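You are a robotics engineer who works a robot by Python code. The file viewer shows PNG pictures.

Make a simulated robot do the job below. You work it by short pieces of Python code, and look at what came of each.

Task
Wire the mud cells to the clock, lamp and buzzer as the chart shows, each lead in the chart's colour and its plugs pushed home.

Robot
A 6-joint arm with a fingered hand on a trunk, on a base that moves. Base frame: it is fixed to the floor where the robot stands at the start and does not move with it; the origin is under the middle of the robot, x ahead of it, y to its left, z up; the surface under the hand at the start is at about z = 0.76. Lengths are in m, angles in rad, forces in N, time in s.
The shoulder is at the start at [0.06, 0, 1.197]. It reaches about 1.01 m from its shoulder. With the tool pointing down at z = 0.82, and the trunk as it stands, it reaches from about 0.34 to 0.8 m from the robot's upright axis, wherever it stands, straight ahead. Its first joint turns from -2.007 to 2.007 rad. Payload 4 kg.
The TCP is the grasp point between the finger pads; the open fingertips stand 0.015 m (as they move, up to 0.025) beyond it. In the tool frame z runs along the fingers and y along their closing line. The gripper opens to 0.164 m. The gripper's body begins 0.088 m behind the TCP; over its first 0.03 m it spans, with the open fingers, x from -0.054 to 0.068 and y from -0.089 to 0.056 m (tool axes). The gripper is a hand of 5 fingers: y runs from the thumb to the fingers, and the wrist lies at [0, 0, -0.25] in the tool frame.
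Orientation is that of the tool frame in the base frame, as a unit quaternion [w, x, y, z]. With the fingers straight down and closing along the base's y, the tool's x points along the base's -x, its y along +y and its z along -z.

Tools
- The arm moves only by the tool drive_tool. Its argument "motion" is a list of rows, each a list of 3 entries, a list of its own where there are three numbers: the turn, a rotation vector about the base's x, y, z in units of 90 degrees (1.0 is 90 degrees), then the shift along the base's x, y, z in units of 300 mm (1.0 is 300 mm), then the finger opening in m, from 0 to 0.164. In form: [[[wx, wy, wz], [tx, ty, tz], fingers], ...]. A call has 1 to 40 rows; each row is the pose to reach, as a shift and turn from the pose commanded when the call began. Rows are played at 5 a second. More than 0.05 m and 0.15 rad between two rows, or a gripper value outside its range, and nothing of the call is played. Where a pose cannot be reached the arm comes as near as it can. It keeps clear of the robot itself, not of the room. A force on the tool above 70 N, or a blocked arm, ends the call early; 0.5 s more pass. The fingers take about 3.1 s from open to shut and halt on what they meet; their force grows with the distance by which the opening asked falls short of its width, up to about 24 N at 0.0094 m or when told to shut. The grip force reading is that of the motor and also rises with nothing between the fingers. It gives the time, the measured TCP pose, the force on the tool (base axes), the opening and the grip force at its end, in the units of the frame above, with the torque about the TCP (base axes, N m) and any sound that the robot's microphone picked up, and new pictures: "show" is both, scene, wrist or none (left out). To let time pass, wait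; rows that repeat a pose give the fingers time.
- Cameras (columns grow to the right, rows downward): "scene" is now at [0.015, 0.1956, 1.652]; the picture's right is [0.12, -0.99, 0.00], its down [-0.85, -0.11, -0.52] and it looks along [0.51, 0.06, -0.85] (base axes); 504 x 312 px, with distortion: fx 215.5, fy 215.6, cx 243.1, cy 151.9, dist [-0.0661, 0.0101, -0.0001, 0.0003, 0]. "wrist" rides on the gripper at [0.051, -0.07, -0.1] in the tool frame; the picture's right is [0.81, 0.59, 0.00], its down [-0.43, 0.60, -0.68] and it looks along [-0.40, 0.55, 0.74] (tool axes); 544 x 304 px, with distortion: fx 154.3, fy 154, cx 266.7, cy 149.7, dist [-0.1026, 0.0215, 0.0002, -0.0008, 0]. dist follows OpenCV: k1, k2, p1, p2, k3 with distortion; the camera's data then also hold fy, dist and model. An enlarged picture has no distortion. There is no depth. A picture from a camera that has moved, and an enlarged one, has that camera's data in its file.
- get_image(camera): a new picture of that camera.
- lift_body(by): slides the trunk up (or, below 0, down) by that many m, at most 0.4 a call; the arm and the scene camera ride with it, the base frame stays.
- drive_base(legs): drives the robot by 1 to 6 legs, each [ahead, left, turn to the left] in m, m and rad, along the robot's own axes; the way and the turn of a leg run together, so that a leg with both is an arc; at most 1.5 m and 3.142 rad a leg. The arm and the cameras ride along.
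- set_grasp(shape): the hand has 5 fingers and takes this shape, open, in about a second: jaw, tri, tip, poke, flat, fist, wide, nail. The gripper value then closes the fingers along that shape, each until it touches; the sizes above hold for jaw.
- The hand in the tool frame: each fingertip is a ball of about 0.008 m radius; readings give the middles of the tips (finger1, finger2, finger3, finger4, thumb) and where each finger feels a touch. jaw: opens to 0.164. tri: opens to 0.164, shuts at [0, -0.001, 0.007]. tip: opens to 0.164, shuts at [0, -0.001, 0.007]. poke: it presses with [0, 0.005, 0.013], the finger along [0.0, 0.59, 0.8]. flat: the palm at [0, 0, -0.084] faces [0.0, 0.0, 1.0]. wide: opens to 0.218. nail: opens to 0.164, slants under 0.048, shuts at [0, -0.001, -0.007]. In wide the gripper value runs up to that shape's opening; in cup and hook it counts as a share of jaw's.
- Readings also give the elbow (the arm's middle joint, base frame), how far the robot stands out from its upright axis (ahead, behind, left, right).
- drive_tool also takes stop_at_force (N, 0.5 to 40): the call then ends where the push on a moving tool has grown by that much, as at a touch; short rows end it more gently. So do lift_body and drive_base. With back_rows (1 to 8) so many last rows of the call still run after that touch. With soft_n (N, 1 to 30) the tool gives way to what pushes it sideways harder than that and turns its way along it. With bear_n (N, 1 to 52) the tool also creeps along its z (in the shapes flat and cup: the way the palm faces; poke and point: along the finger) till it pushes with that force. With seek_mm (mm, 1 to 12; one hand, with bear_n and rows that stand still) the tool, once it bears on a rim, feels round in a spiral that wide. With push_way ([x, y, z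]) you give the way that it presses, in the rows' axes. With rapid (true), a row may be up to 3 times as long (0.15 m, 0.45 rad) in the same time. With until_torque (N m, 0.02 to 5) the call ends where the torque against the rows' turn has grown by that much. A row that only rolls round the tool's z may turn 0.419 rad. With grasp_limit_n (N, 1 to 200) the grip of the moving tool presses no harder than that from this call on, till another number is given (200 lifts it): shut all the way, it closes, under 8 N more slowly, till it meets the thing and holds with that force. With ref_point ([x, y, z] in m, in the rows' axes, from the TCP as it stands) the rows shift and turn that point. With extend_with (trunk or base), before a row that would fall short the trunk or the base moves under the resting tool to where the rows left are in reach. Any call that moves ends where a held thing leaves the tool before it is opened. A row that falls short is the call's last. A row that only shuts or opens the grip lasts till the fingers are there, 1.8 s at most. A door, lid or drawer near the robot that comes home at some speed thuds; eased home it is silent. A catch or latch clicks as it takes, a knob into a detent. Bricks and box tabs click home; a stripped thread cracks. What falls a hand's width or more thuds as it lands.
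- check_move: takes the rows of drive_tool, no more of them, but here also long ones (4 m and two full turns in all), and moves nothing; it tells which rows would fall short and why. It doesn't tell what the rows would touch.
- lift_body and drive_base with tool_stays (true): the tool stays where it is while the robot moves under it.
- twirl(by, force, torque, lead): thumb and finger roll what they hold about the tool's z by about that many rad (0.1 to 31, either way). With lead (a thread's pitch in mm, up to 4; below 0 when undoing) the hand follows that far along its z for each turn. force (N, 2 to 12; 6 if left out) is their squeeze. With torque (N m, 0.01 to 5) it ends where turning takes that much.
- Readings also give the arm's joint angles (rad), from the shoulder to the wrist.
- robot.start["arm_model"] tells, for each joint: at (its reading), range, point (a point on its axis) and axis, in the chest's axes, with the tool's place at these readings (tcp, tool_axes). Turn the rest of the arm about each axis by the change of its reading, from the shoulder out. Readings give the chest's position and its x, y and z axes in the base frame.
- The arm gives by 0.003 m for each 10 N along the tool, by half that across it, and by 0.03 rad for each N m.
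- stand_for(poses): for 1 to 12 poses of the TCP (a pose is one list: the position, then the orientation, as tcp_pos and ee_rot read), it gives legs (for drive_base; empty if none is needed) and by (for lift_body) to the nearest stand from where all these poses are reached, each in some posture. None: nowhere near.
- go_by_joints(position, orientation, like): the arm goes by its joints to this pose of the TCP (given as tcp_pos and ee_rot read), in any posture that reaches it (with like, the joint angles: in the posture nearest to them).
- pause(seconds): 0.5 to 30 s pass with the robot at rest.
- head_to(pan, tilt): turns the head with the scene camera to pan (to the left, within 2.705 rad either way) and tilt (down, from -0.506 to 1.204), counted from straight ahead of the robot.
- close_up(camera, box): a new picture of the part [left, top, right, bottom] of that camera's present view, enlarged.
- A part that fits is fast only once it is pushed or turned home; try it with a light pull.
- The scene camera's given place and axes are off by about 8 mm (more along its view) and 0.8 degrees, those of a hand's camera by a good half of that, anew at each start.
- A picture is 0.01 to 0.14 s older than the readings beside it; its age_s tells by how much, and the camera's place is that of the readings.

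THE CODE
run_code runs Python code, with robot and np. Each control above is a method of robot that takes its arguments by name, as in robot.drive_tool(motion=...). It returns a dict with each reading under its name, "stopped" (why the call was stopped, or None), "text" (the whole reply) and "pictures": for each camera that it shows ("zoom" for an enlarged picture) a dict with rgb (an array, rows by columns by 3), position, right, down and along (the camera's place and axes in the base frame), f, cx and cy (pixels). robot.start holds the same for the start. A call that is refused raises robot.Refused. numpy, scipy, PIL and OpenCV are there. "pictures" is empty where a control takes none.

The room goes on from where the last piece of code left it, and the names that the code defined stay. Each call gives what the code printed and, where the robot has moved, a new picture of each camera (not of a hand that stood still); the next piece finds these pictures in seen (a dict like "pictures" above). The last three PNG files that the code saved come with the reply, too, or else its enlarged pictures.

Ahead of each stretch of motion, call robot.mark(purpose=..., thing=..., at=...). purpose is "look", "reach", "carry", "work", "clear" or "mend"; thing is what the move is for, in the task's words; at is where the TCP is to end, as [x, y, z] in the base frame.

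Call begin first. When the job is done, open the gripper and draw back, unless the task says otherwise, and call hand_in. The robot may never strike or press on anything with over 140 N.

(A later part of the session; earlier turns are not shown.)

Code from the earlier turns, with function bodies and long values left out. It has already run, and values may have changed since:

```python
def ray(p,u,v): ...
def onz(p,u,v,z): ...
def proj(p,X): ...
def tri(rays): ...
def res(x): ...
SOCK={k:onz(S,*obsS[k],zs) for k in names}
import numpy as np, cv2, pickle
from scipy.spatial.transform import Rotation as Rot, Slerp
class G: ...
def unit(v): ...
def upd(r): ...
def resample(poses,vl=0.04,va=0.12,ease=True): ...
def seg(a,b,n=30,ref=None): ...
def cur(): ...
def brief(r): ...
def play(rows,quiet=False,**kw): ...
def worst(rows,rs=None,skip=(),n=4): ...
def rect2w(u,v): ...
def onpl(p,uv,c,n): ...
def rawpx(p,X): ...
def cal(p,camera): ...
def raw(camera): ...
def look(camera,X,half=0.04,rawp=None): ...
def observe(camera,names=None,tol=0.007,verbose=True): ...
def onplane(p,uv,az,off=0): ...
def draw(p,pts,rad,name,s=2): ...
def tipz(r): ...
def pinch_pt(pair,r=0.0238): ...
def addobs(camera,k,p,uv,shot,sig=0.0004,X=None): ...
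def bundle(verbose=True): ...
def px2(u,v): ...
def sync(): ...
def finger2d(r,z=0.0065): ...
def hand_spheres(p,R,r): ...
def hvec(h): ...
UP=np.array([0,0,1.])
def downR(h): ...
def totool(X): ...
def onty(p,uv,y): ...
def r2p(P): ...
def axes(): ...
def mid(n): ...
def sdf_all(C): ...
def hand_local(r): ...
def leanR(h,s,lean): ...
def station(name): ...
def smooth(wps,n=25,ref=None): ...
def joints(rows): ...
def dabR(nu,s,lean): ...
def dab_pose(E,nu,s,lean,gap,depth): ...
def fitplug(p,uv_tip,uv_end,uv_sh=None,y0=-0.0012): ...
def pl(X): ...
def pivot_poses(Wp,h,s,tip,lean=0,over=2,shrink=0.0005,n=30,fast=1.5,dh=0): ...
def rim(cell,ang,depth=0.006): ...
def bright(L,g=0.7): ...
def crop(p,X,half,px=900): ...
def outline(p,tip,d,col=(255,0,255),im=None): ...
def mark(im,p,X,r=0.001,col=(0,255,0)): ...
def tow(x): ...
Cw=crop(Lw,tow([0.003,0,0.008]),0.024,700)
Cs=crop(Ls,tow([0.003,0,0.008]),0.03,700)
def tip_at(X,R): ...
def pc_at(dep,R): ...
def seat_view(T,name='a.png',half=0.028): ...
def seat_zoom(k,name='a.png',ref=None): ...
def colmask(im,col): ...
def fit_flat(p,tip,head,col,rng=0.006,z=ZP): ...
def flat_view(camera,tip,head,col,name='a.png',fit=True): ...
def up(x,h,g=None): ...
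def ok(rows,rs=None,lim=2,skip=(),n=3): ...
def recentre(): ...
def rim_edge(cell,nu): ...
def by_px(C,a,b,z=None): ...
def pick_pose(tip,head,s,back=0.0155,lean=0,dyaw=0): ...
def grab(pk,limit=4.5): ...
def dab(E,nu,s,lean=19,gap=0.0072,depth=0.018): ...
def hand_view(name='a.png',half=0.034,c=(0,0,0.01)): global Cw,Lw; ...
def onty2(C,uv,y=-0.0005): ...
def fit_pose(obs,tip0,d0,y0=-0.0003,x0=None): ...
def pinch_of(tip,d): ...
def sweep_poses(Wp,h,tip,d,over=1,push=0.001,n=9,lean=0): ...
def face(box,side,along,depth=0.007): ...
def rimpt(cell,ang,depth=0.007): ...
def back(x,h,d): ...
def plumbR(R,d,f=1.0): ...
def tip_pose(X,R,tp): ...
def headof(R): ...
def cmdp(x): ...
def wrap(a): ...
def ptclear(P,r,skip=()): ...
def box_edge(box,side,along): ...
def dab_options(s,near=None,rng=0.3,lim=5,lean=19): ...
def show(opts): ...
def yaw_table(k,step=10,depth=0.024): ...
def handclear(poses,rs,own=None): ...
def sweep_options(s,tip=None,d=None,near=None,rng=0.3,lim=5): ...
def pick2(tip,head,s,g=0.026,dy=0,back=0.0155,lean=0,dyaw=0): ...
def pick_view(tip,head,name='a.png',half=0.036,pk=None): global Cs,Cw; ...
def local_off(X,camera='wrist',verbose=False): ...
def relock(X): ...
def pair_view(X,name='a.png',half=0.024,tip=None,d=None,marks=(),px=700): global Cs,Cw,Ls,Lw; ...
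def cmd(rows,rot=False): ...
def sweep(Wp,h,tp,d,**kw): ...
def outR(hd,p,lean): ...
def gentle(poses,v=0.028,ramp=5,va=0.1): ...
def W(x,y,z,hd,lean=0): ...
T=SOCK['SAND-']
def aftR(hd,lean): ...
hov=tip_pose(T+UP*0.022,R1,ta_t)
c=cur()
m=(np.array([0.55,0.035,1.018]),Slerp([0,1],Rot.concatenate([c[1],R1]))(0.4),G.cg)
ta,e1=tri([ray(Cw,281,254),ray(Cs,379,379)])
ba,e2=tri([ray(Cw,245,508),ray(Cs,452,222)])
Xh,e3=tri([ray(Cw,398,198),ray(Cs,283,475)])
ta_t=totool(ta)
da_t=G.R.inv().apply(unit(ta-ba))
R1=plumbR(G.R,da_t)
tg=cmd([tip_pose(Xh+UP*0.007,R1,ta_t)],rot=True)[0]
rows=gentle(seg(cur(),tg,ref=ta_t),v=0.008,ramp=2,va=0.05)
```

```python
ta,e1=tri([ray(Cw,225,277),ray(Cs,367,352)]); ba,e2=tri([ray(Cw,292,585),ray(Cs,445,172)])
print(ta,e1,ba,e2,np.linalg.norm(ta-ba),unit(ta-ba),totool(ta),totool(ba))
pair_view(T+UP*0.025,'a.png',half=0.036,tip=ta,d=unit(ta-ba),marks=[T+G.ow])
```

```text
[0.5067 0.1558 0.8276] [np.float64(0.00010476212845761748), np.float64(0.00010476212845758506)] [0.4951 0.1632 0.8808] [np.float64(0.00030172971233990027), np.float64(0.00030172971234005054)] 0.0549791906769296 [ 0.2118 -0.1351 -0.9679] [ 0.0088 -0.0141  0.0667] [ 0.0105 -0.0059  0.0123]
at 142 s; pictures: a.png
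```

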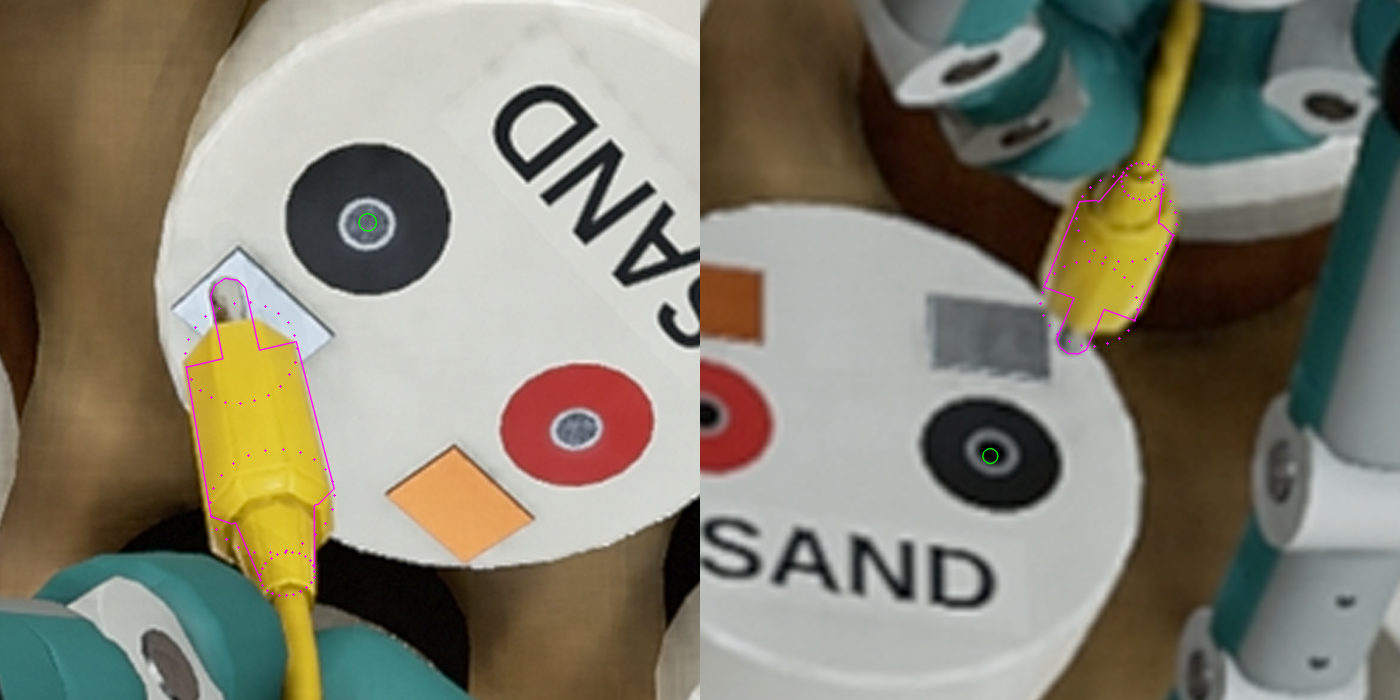

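```python
r=upd(robot.pause(seconds=1.3)); brief(r)
pair_view(T+UP*0.025,'a.png',half=0.036,marks=[T+G.ow])
```

```text
clock 143.0 | tcp_pos [0.5037, 0.1664, 0.8954] | force [-0.3, 0.0, 0.4] | torque [0.01, -0.01, 0.01] | finger_gap 0.003 | finger_force 10.6 | joint angles [0.073, 0.042, 0.0, 2.229, 0.058, 0.654, -1.47]
    {'mean force': [-0.01, 0.23, 0.05]}
at 143 s; pictures: scene, wrist, a.png
```

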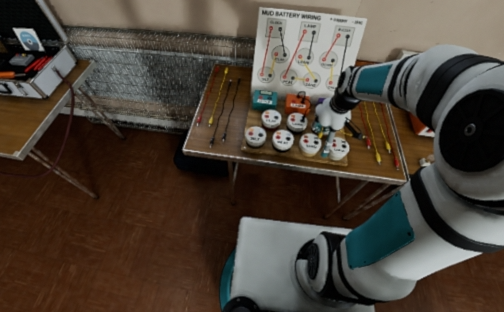

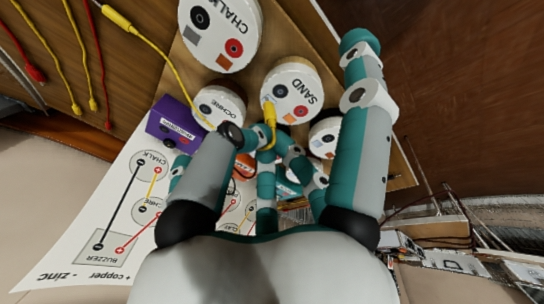

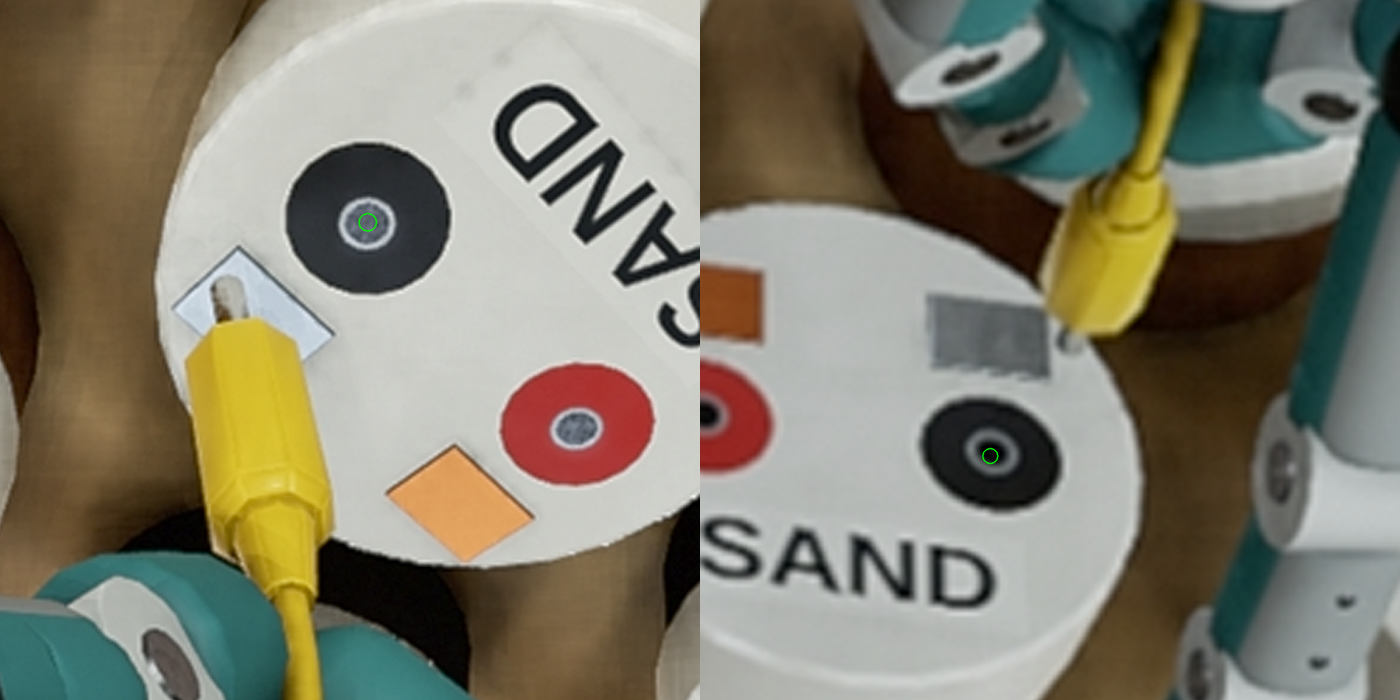

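```python
Xh,e3=tri([ray(Cw,368,223),ray(Cs,290,453)]); ta,e1=tri([ray(Cw,227,275),ray(Cs,367,353)]); print(Xh,ta,e3,e1)
ta_t=totool(ta); da_t=G.R.inv().apply(unit(ta-ba))
c=cur(); tg=(c[0]+(Xh+UP*0.003-ta),c[1],G.cg)
rows=gentle(seg(c,tg),v=0.006,ramp=2); r=play(rows)
pair_view(T+UP*0.012,'a.png',half=0.022,tip=tow(ta_t),d=G.R.apply(da_t),marks=[Xh])
```

```text
[0.4935 0.1648 0.8214] [0.5065 0.1558 0.8276] [np.float64(0.00012354452426939594), np.float64(0.0001235445242695335)] [np.float64(0.00017881690995436359), np.float64(0.00017881690995460894)]
clock 144.3 | tcp_pos [0.4911, 0.1764, 0.8924] | force [-0.3, 0.0, -0.9] | torque [0.0, -0.01, 0.02] | finger_gap 0.003 | finger_force 11.3 | joint angles [0.051, 0.012, 0.0, 2.269, 0.051, 0.641, -1.442]
    {"joints allow a turn about the tool's z of": [4.363, -1.571]}
    off target mm [-0.2  1.1  0.7] deg [-0.07 -0.19  0.08]
at 144 s; pictures: scene, wrist, a.png
```

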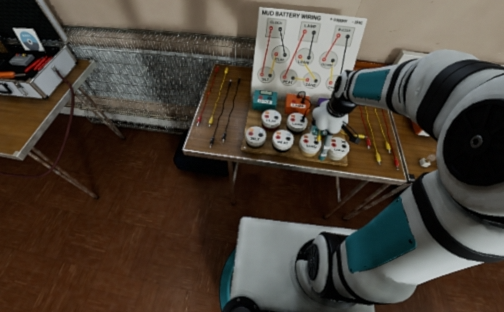

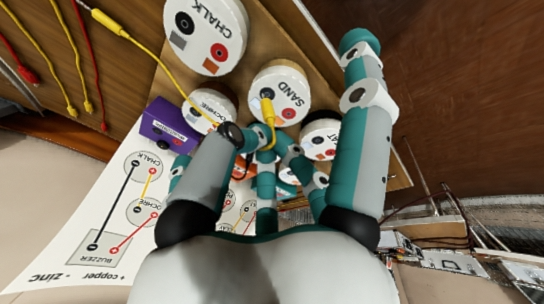

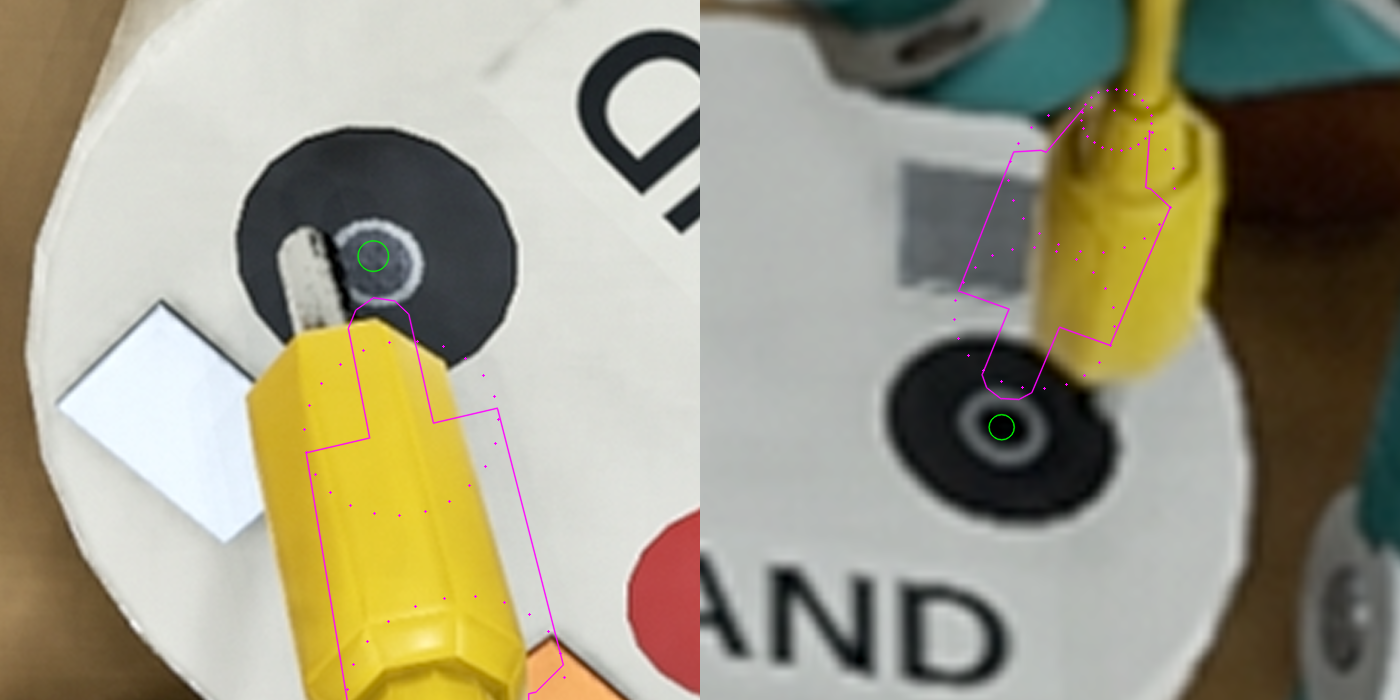

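```python
Xh,e3=tri([ray(Cw,377,262),ray(Cs,303,427)]); ta,e1=tri([ray(Cw,303,228),ray(Cs,402,420)]); print(Xh,ta,e3,e1,(ta-Xh)*1000)
Cs1=Cs
pair_view(T+UP*0.035,'a.png',half=0.04,marks=[Xh,ta])
```

```text
[0.493  0.165  0.8223] [0.4918 0.1586 0.8267] [np.float64(0.00013176952710505237), np.float64(0.00013176952710490067)] [np.float64(0.0003795348617595559), np.float64(0.0003795348617594169)] [-1.2584 -6.3437  4.3979]
at 144 s; pictures: a.png
```

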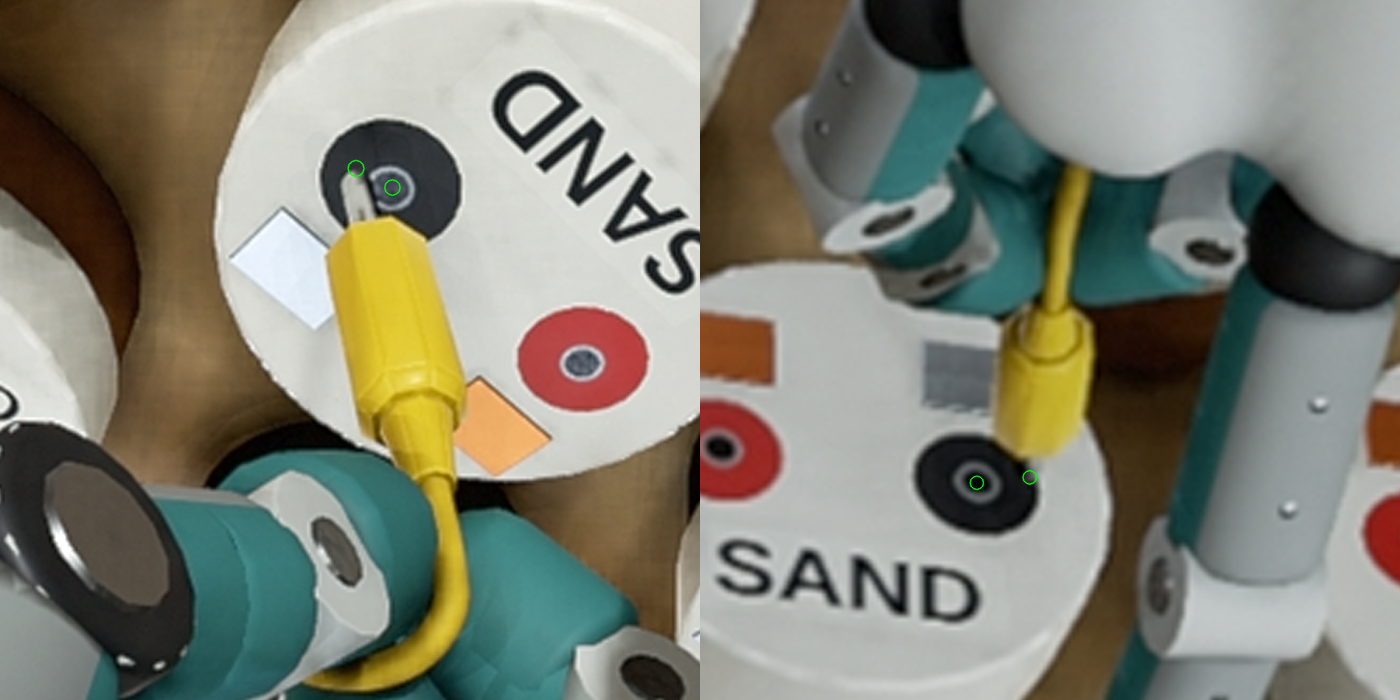

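```python
c=cur(); tg=(c[0]+np.array([0.0013,0.0075,-0.0025]),c[1],G.cg); p0=G.p.copy()
r=play(gentle(seg(c,tg),v=0.005,ramp=1)); print((G.p-p0)*1000)
pair_view(T+UP*0.012,'a.png',half=0.022,marks=[Xh])
```

```text
clock 145.2 | tcp_pos [0.4925, 0.1823, 0.8902] | force [0.1, -0.1, 0.4] | torque [-0.01, 0.01, 0.0] | finger_gap 0.003 | finger_force 11.3 | joint angles [0.031, 0.021, 0.0, 2.269, 0.044, 0.632, -1.419]
    {"joints allow a turn about the tool's z of": [4.363, -1.571]}
    off target mm [-0.1 -0.5  1. ] deg [-0.17 -0.06  0.07]
[ 1.4  5.9 -2.2]
at 145 s; pictures: scene, wrist, a.png
```

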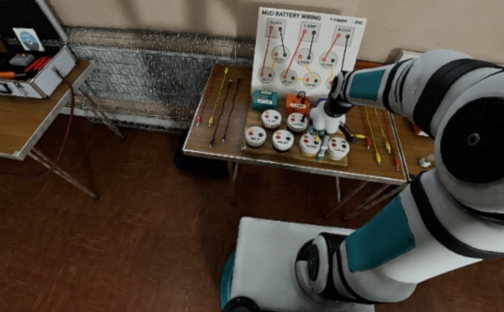

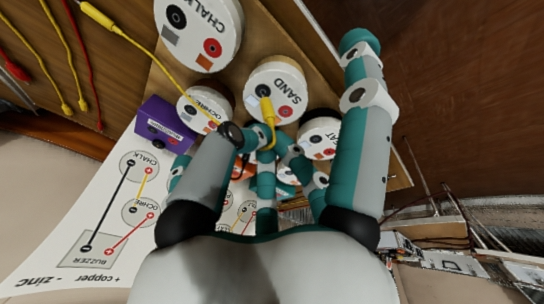

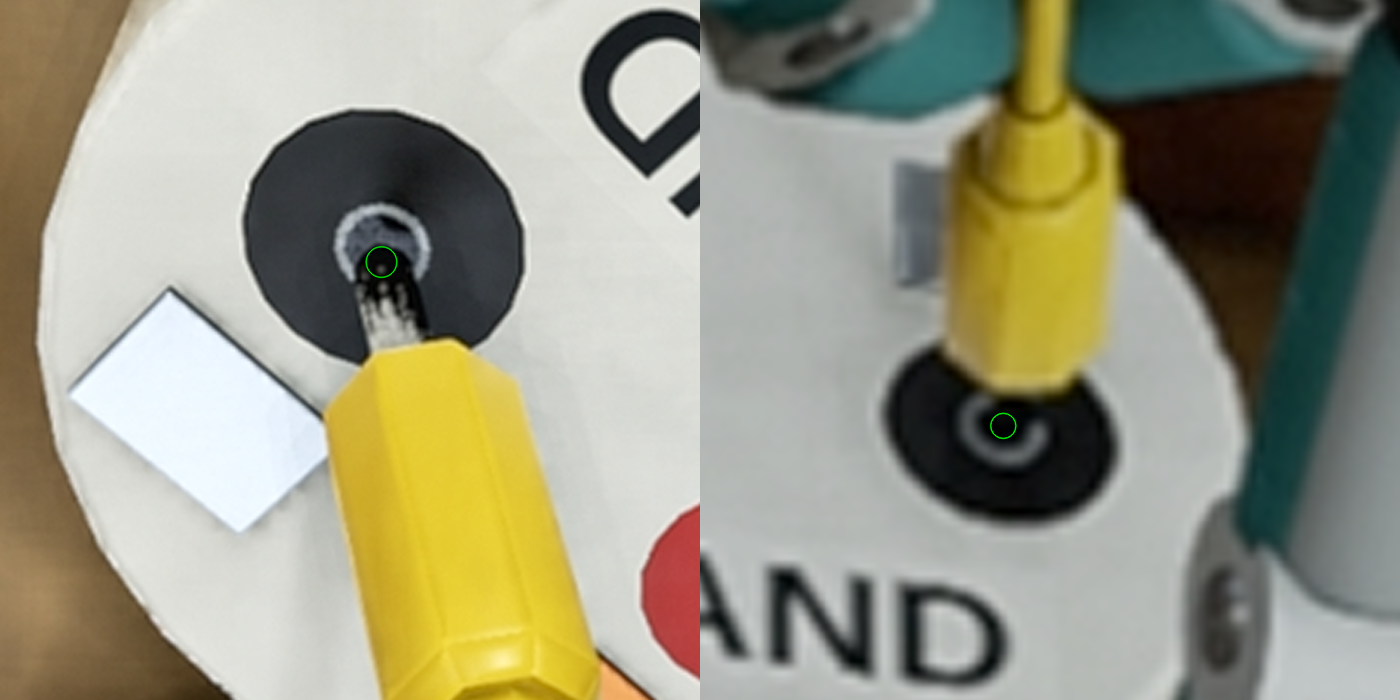

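```python
Xh,e3=tri([ray(Cw,383,246),ray(Cs,303,426)]); ta,e1=tri([ray(Cw,383,247),ray(Cs,326,420)]); print(Xh,ta,e3,e1,(ta-Xh)*1000)
ba=tow([0.0105,-0.0059,0.0123]); print(ba,ba-Xh,proj(Cs,ba))
sh=(Xh-ba)*[1,1,0]; c=cur()
rows=[(c[0]+sh*f-UP*z+[0,0.0005,0],c[1],G.cg) for f,z in ((0,0.002),(0.05,0.004),(0.3,0.005),(0.6,0.006),(0.85,0.0075),(0.9,0.009))]
r=play(rows)
pair_view(T+UP*0.025,'a.png',half=0.034,marks=[Xh])
```

```text
[0.493  0.1647 0.8216] [0.4913 0.1639 0.8248] [np.float64(0.00043023150444493536), np.float64(0.00043023150444491774)] [np.float64(0.0005445824204983316), np.float64(0.0005445824204980901)] [-1.6362 -0.7869  3.1622]
[0.4839 0.1791 0.8756] [-0.0091  0.0143  0.054 ] [331.1378 102.8262]
clock 146.7 | tcp_pos [0.4996, 0.1699, 0.881] | force [0.3, 1.0, -0.7] | torque [-0.04, -0.01, 0.0] | finger_gap 0.003 | finger_force 11.1 | joint angles [0.063, 0.059, 0.0, 2.251, 0.058, 0.614, -1.461]
    {"joints allow a turn about the tool's z of": [4.363, -1.571]}
    off target mm [-1.2 -0.5  0.8] deg [-0.06 -0.07  0.08]
at 147 s; pictures: scene, wrist, a.png
```

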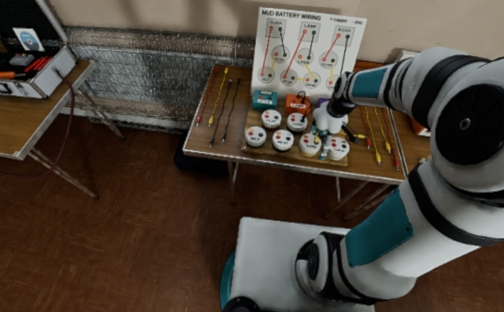

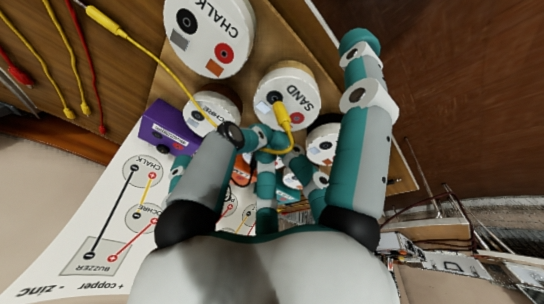

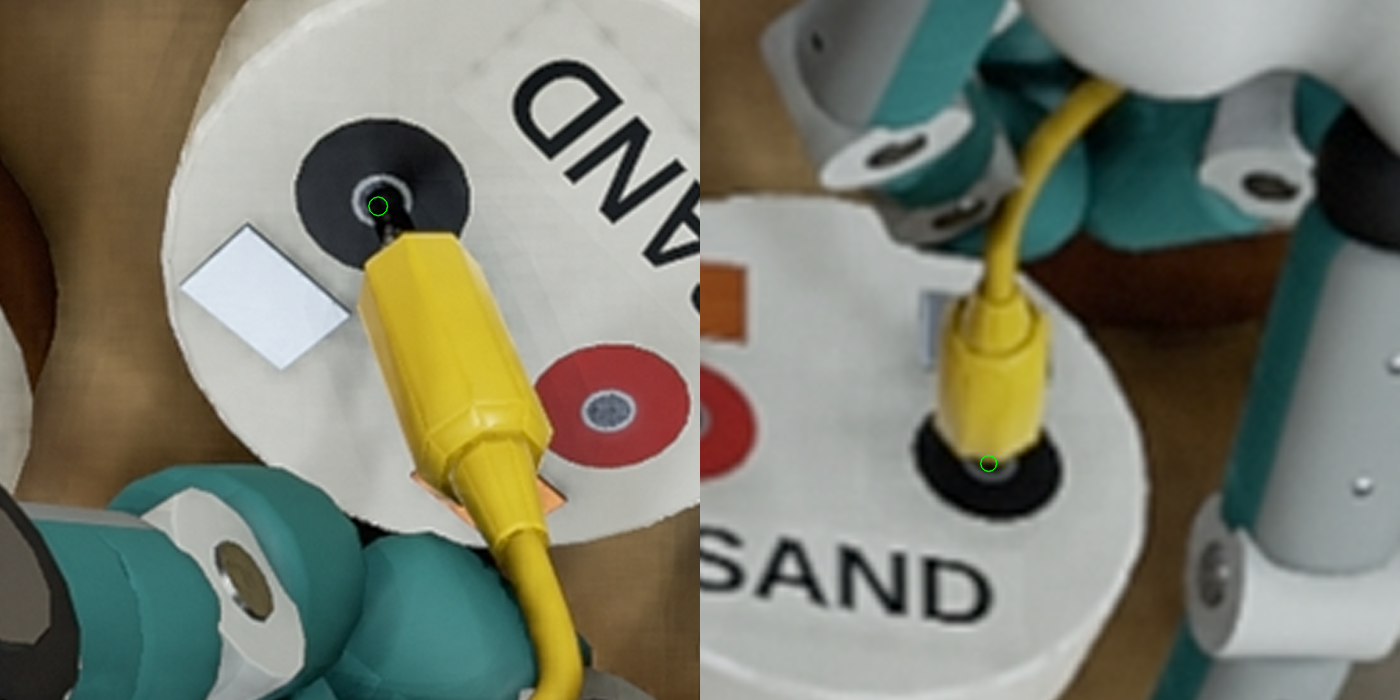

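```python
Xh,e3=tri([ray(Cw,382,201),ray(Cs,289,463)]); ba,e1=tri([ray(Cw,522,543),ray(Cs,301,292)]); print(Xh,ba,e3,e1,(ba-Xh)*1000,np.linalg.norm(ba-Xh),totool(ba))
print(np.degrees(np.arccos(unit(ba-Xh)[2])))
print(G.R.as_matrix().round(3))
```

```text
[0.4924 0.1647 0.8219] [0.4819 0.1781 0.8701] [np.float64(0.0003124786507696766), np.float64(0.0003124786507698383)] [np.float64(0.00045093571458112026), np.float64(0.00045093571458079397)] [-10.5495  13.4652  48.2854] 0.05122576428009747 [0.021  0.0036 0.0069]
19.507264759526826
[[-0.953  0.211  0.216]
 [ 0.22   0.975  0.018]
 [-0.207  0.065 -0.976]]
at 147 s; pictures: none, as the robot has not moved
```

```python
sh=(Xh-ba)*[1,1,0]; c=cur()
rows=[(c[0]+sh*f+UP*z,c[1],G.cg) for f,z in ((0.15,0.001),(0.4,0.002),(0.7,0.002),(0.95,0.0015),(1.05,0.001))]
r=play(rows)
pair_view(T+UP*0.025,'a.png',half=0.034,marks=[Xh])
```

```text
clock 148.1 | tcp_pos [0.5111, 0.1562, 0.8824] | force [0.3, -0.6, 0.2] | torque [-0.03, 0.02, 0.01] | finger_gap 0.003 | finger_force 11.5 | joint angles [0.096, 0.089, 0.0, 2.213, 0.068, 0.623, -1.503]
    {"joints allow a turn about the tool's z of": [4.538, -1.396]}
    off target mm [-0.7 -0.1  1.2] deg [-0.06 -0.07  0.08]
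at 148 s; pictures: scene, wrist, a.png
```

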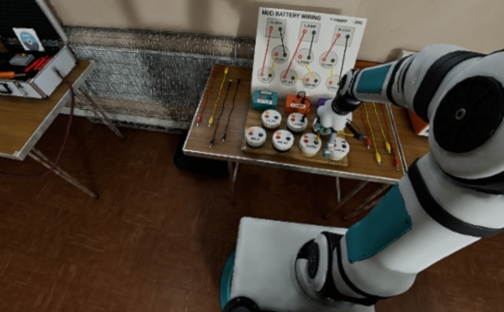

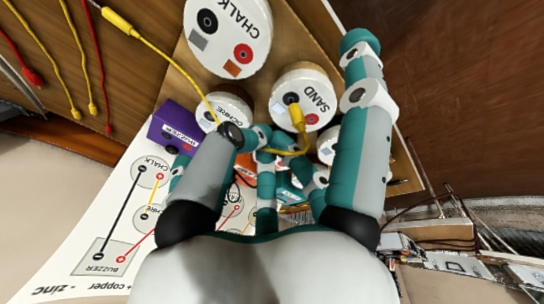

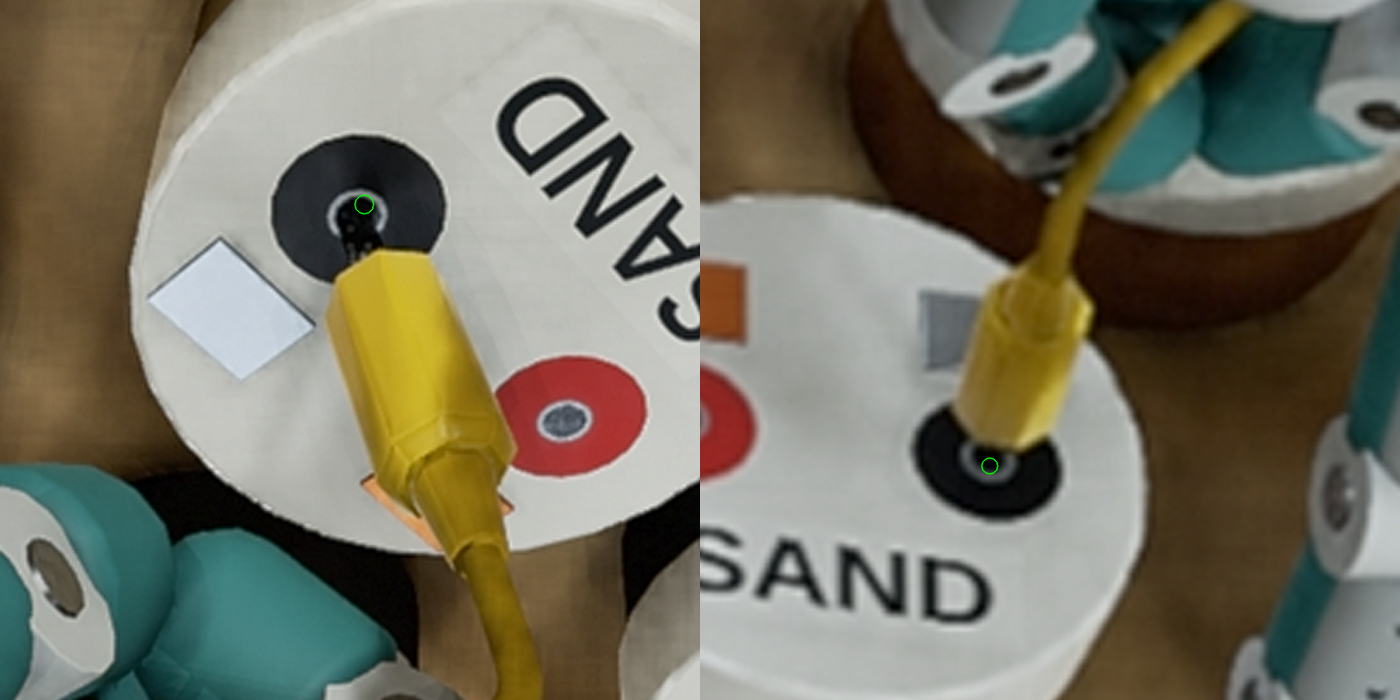

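```python
Xh,e3=tri([ray(Cw,358,214),ray(Cs,289,463)]); ba,e1=tri([ray(Cw,479,556),ray(Cs,351,266)]); print(Xh,ba,e3,e1,(ba-Xh)*1000,np.linalg.norm(ba-Xh),totool(ba))
print(np.degrees(np.arccos(unit(ba-Xh)[2])))
pair_view(T+UP*0.045+[0.01,-0.01,0],'a.png',half=0.06,marks=[Xh,ba])
```

```text
[0.4931 0.1648 0.8221] [0.4846 0.173  0.8731] [np.float64(0.00042043972394897053), np.float64(0.0004204397239490697)] [np.float64(3.5404218404147254e-05), np.float64(3.540421840456597e-05)] [-8.4828  8.2251 51.0227] 0.052372923587351745 [0.0309 0.0102 0.0036]
13.038577183969867
at 148 s; pictures: a.png
```

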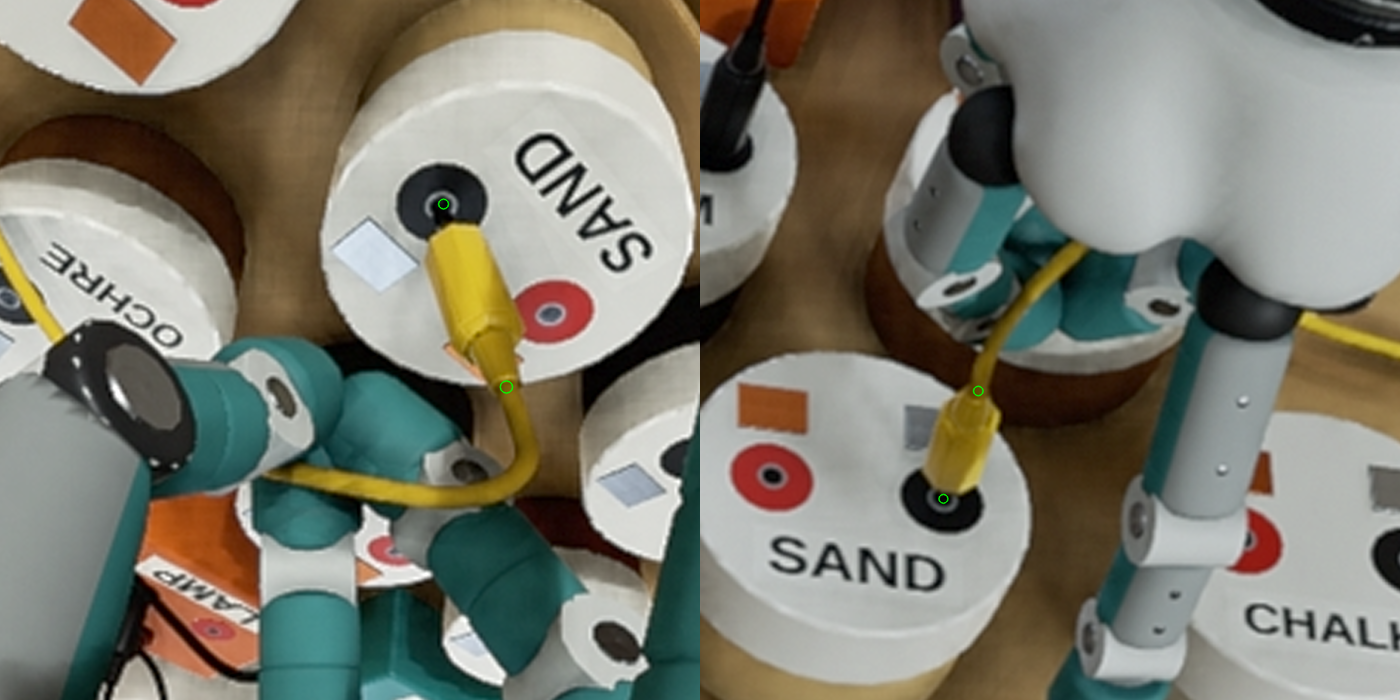

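```python
sh=np.array([0.0125,-0.0105,0]); c=cur()
rows=[(c[0]+sh*f-UP*z,c[1],G.cg) for f,z in ((0.15,0.0015),(0.4,0.004),(0.7,0.007),(0.92,0.009),(1.0,0.010))]
r=play(rows)
pair_view(T+UP*0.025,'a.png',half=0.034,marks=[Xh])
```

```text
clock 149.3 | tcp_pos [0.5237, 0.1445, 0.8732] | force [0.1, 0.6, -1.1] | torque [-0.03, 0.02, 0.01] | finger_gap 0.003 | finger_force 11.3 | joint angles [0.12, 0.138, 0.0, 2.18, 0.08, 0.607, -1.536]
    {"joints allow a turn about the tool's z of": [4.538, -1.396]}
    off target mm [-0.6 -1.3  2. ] deg [-0.06 -0.07  0.08]
at 150 s; pictures: scene, wrist, a.png
```

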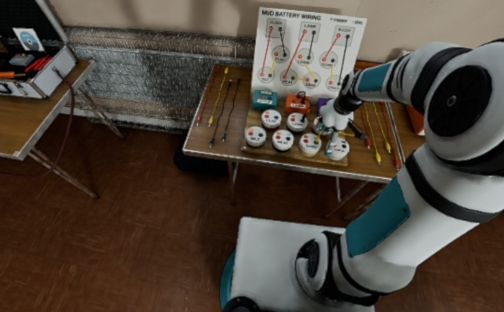

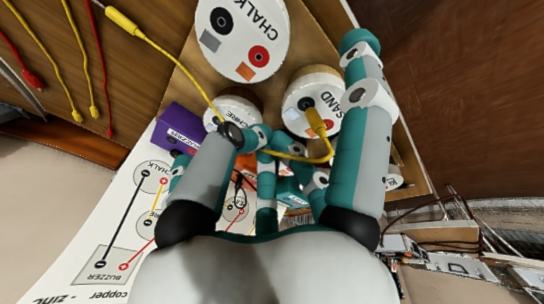

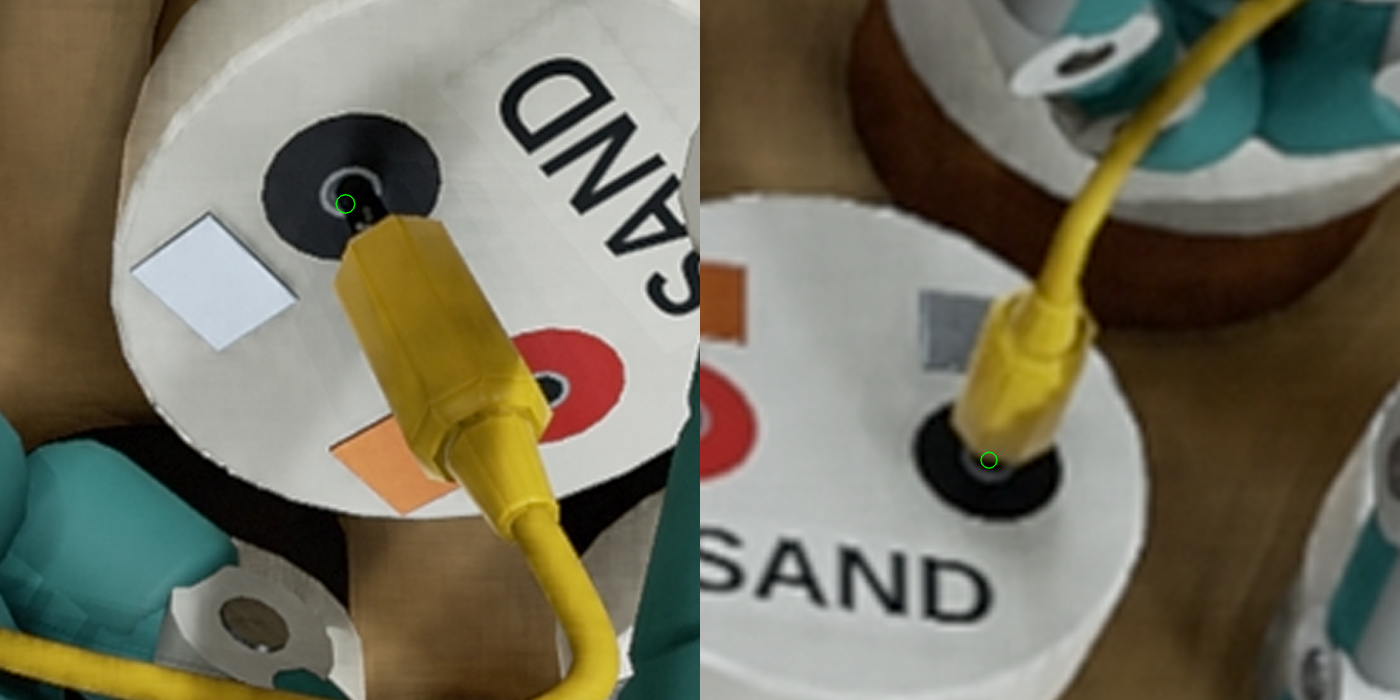

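```python
Xh,e3=tri([ray(Cw,351,192),ray(Cs,289,463)]); ba,e1=tri([ray(Cw,530,519),ray(Cs,356,295)]); print(Xh,ba,e3,e1,(ba-Xh)*1000,np.linalg.norm(ba-Xh),totool(ba))
print(np.degrees(np.arccos(unit(ba-Xh)[2])))
pair_view(T+UP*0.04+[0.03,-0.04,0],'a.png',half=0.085,marks=[Xh,ba])
```

```text
[0.4924 0.1646 0.8217] [0.4815 0.1719 0.8708] [np.float64(0.00043510807757148886), np.float64(0.00043510807757157175)] [np.float64(0.0006619240707002238), np.float64(0.0006619240707000683)] [-10.926    7.3469  49.1124] 0.050846631278757104 [ 0.0468  0.0177 -0.0063]
15.007334495269468
at 154 s; pictures: a.png
```

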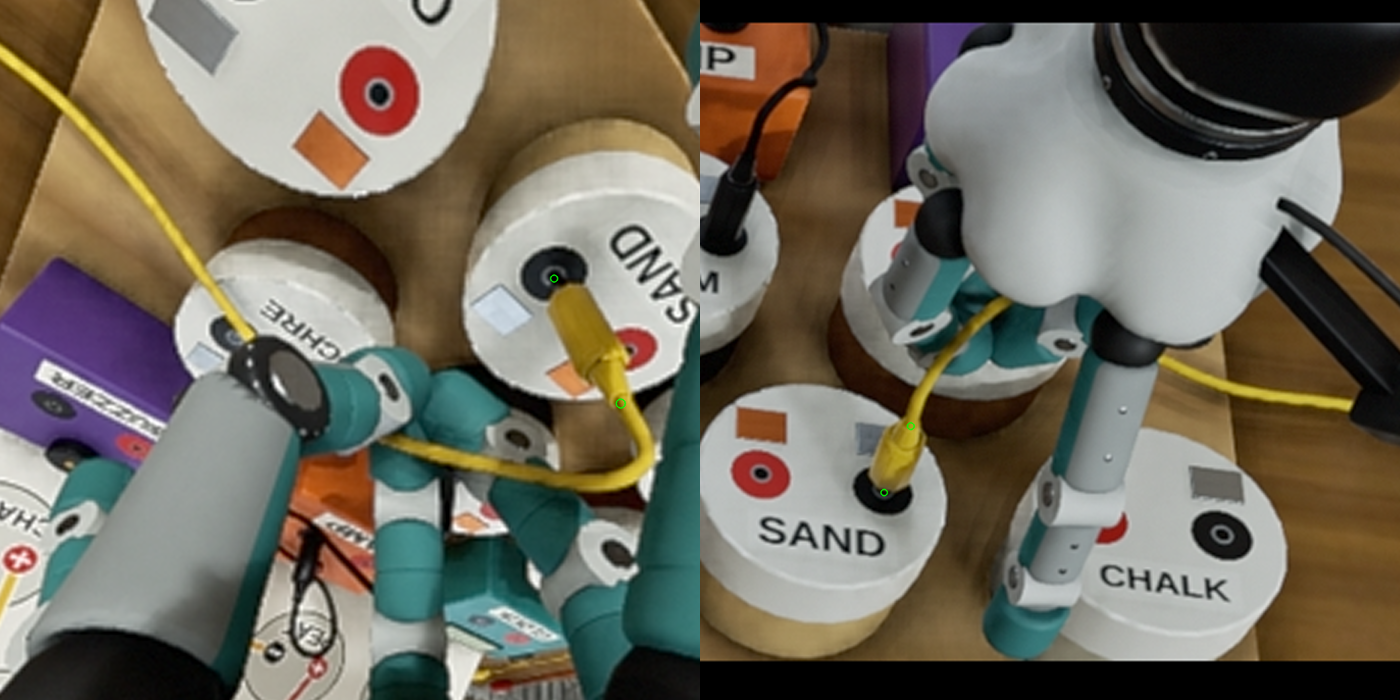

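```python
c=cur(); R1=aftR(140,6); tg=(c[0]+np.array([-0.006,0.004,-0.004]),R1,0.038)
rows=resample(seg(c,tg),vl=0.01,va=0.1); G.spare='both'
if ok(rows):
    r=play(rows+[rows[-1]]); print(G.tips[[1,2,4]].tolist())
    pair_view(T+UP*0.03,'a.png',half=0.042,marks=[Xh])
```

```text
7 rows [(29.6, 'SAND', 'tip1', 6), (32.8, 'CHALK', 'tip4', 6), (34.4, 'OCHRE', 'tip2', 6)] {'err': 0.0, 'step': [0.01, 0.01, 0.02, 0.04, 0.03, 0.13], 'j6': (0.62, 0.76), 'j7': (-1.47, -0.87), 'end': [0.05, 0.21, 2.1, -0.09, 0.76, -0.87]}
clock 160.1 | tcp_pos [0.5169, 0.1497, 0.8671] | force [-1.0, 0.4, 0.2] | torque [-0.04, -0.01, -0.02] | finger_gap 0.0383 | finger_force 0.1 | joint angles [0.054, 0.202, 0.0, 2.096, -0.091, 0.761, -0.869]
    {"joints allow a turn about the tool's z of": [3.84, -2.094]}
    off target mm [-1.4 -0.1 -0.1] deg [-0.08  0.18  0.18]
[[0.0155, 0.0219, 0.0063], [-0.0152, 0.0219, 0.0054], [0.0001, -0.0275, 0.0061]]
at 160 s; pictures: scene, wrist, a.png
```

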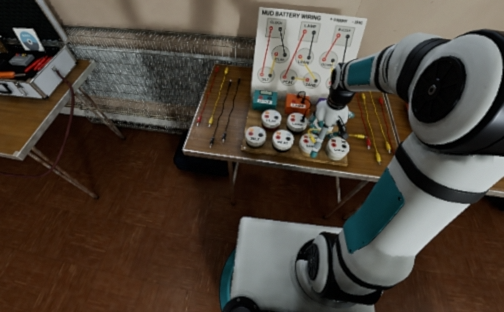

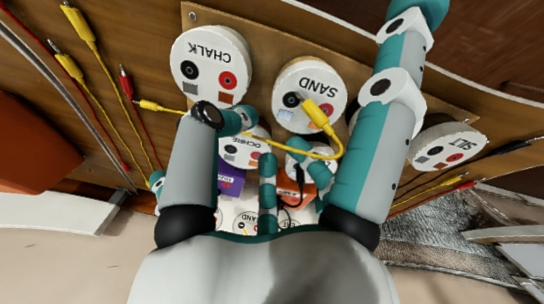

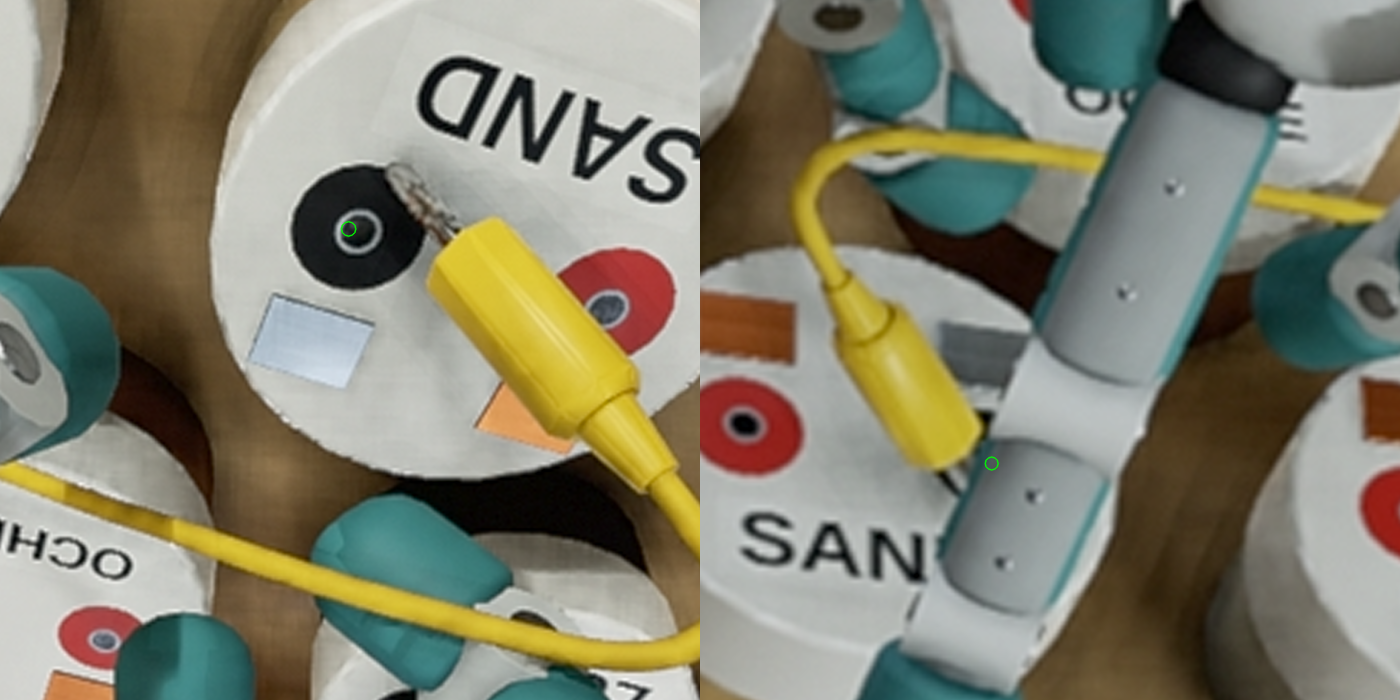

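```python
relock(T); pair_view(T+UP*0.03,'b.png',half=0.042)
ta=onz(Cw,392,163,0.8225); ba,e1=tri([ray(Cw,660,478),ray(Cs,137,280)]); sh,e2=tri([ray(Cw,462,242),ray(Cs,255,450)])
print(ta,ba,e1,sh,e2,np.linalg.norm(ta-ba),unit(ta-ba),unit(sh-ba))
def corr(uv,pts):
    """a wrist pixel on the cord against a polyline of the cord in the scene crop"""
    P=np.array(pts,float); P=np.concatenate([np.linspace(a,b,30) for a,b in zip(P[:-1],P[1:])]); best=min((tri([ray(Cw,*uv),ray(Cs,*q)]) for q in P),key=lambda t:t[1][0]); return best[0].round(4),round(best[1][0],4)
pl=[(137,280),(105,215),(115,165),(160,140),(220,138),(300,152),(400,165),(560,195),(690,213)]
for uv in [(690,530),(690,640),(620,655),(500,625),(350,585),(200,535),(20,478)]: print(uv,corr(uv,pl))
print(tow(G.tips))
```

```text
ow [-0.3  1.7  0. ] os [-1.1  1.   0. ]
[0.4818 0.1668 0.8225] [0.4905 0.2    0.8653] [np.float64(0.0003953627992565023), np.float64(0.0003953627992566467)] [0.4824 0.1753 0.8379] [np.float64(3.412615880931167e-05), np.float64(3.412615880946991e-05)] 0.054883628529980064 [-0.1595 -0.6056 -0.7796] [-0.2159 -0.654  -0.7251]
(690, 530) (array([0.4921, 0.2035, 0.8706]), np.float64(0.0))
(690, 640) (array([0.5006, 0.2065, 0.8789]), np.float64(0.0))
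(620, 655) (array([0.5058, 0.2011, 0.8783]), np.float64(0.0))
(500, 625) (array([0.5191, 0.1943, 0.864 ]), np.float64(0.0))
(350, 585) (array([0.5367, 0.1804, 0.8442]), np.float64(0.0))
(200, 535) (array([0.5524, 0.159 , 0.8237]), np.float64(0.0))
(20, 478) (array([0.5621, 0.1257, 0.8092]), np.float64(0.0))
[[0.407  0.1932 0.8659]
 [0.5196 0.176  0.8592]
 [0.543  0.1565 0.8632]
 [0.5797 0.0507 0.8898]
 [0.4997 0.1282 0.8611]]
at 160 s; pictures: b.png
```

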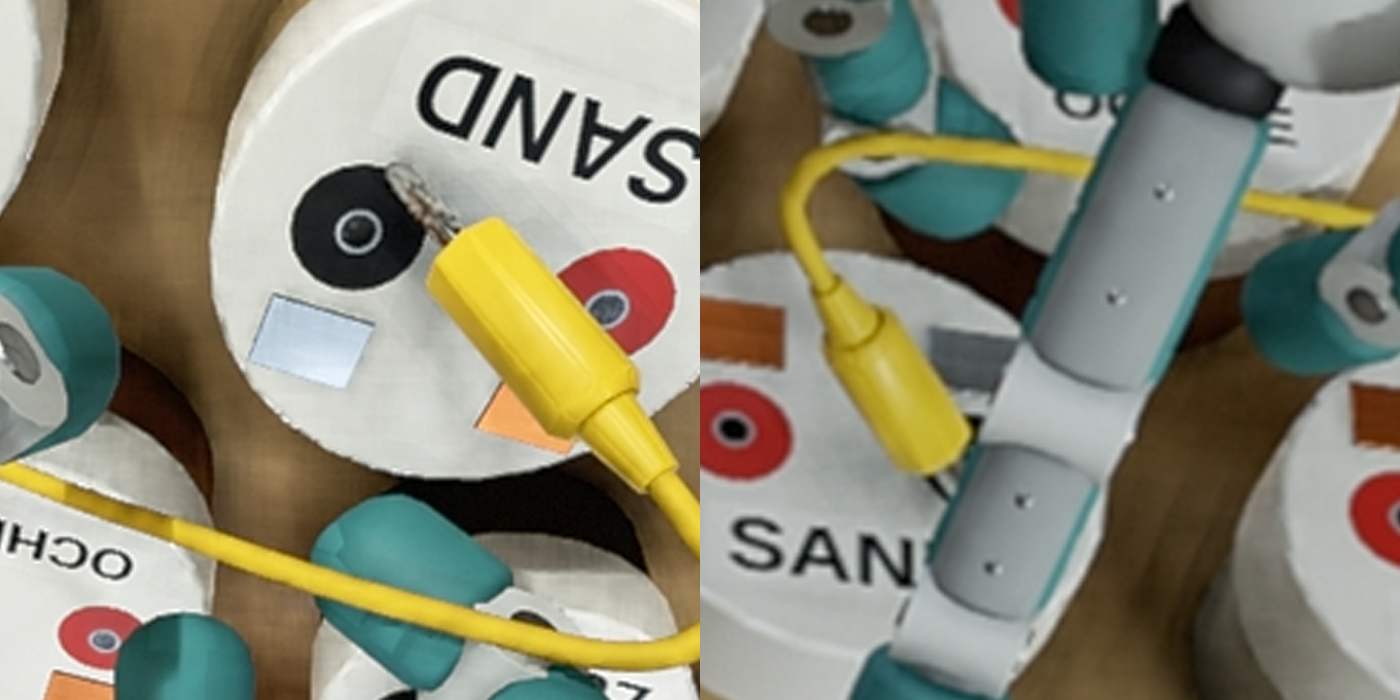

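```python
ba,e1=tri([ray(Cw,660,478),ray(Cs,126,286)]); sh,e2=tri([ray(Cw,462,242),ray(Cs,243,455)])
print(ta,ba,e1,sh,e2,np.linalg.norm(ta-ba),unit(ta-ba),unit(sh-ba))
pl=[(126,286),(95,220),(105,170),(150,146),(210,143),(290,157),(390,170),(550,200),(680,220)]
for uv in [(690,530),(690,640),(620,655),(500,625),(350,585),(200,535),(20,478)]:
    P,e=corr(uv,pl); print(uv,P,e,(np.linalg.norm(tow(G.tips[[1,2,4]])-P,axis=1)*1000).round(0),proj(Cs,P).round(0))
```

```text
[0.4818 0.1668 0.8225] [0.4913 0.2011 0.8633] [np.float64(4.7100534934664625e-05), np.float64(4.7100534934734746e-05)] [0.4837 0.1762 0.8348] [np.float64(0.00018089660881463819), np.float64(0.0001808966088146331)] 0.05412610808480733 [-0.1764 -0.6331 -0.7537] [-0.1983 -0.6442 -0.7387]
(690, 530) [0.4936 0.2049 0.8685] 0.0 [40. 69. 77.] [109. 250.]
(690, 640) [0.5012 0.207  0.8783] 0.0 [41. 67. 81.] [110. 167.]
(620, 655) [0.5057 0.201  0.8785] 0.0 [35. 60. 75.] [150. 146.]
(500, 625) [0.5157 0.1924 0.8675] 0.0 [19. 45. 66.] [185. 144.]
(350, 585) [0.5153 0.1722 0.8673] 0.0 [10. 32. 47.] [321. 161.]
(200, 535) [0.5336 0.1558 0.8445] 0.0 [29. 21. 47.] [376. 168.]
(20, 478) [0.5222 0.1288 0.8544] 0.0 [47. 36. 23.] [581. 205.]
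at 160 s; pictures: none, as the robot has not moved
```

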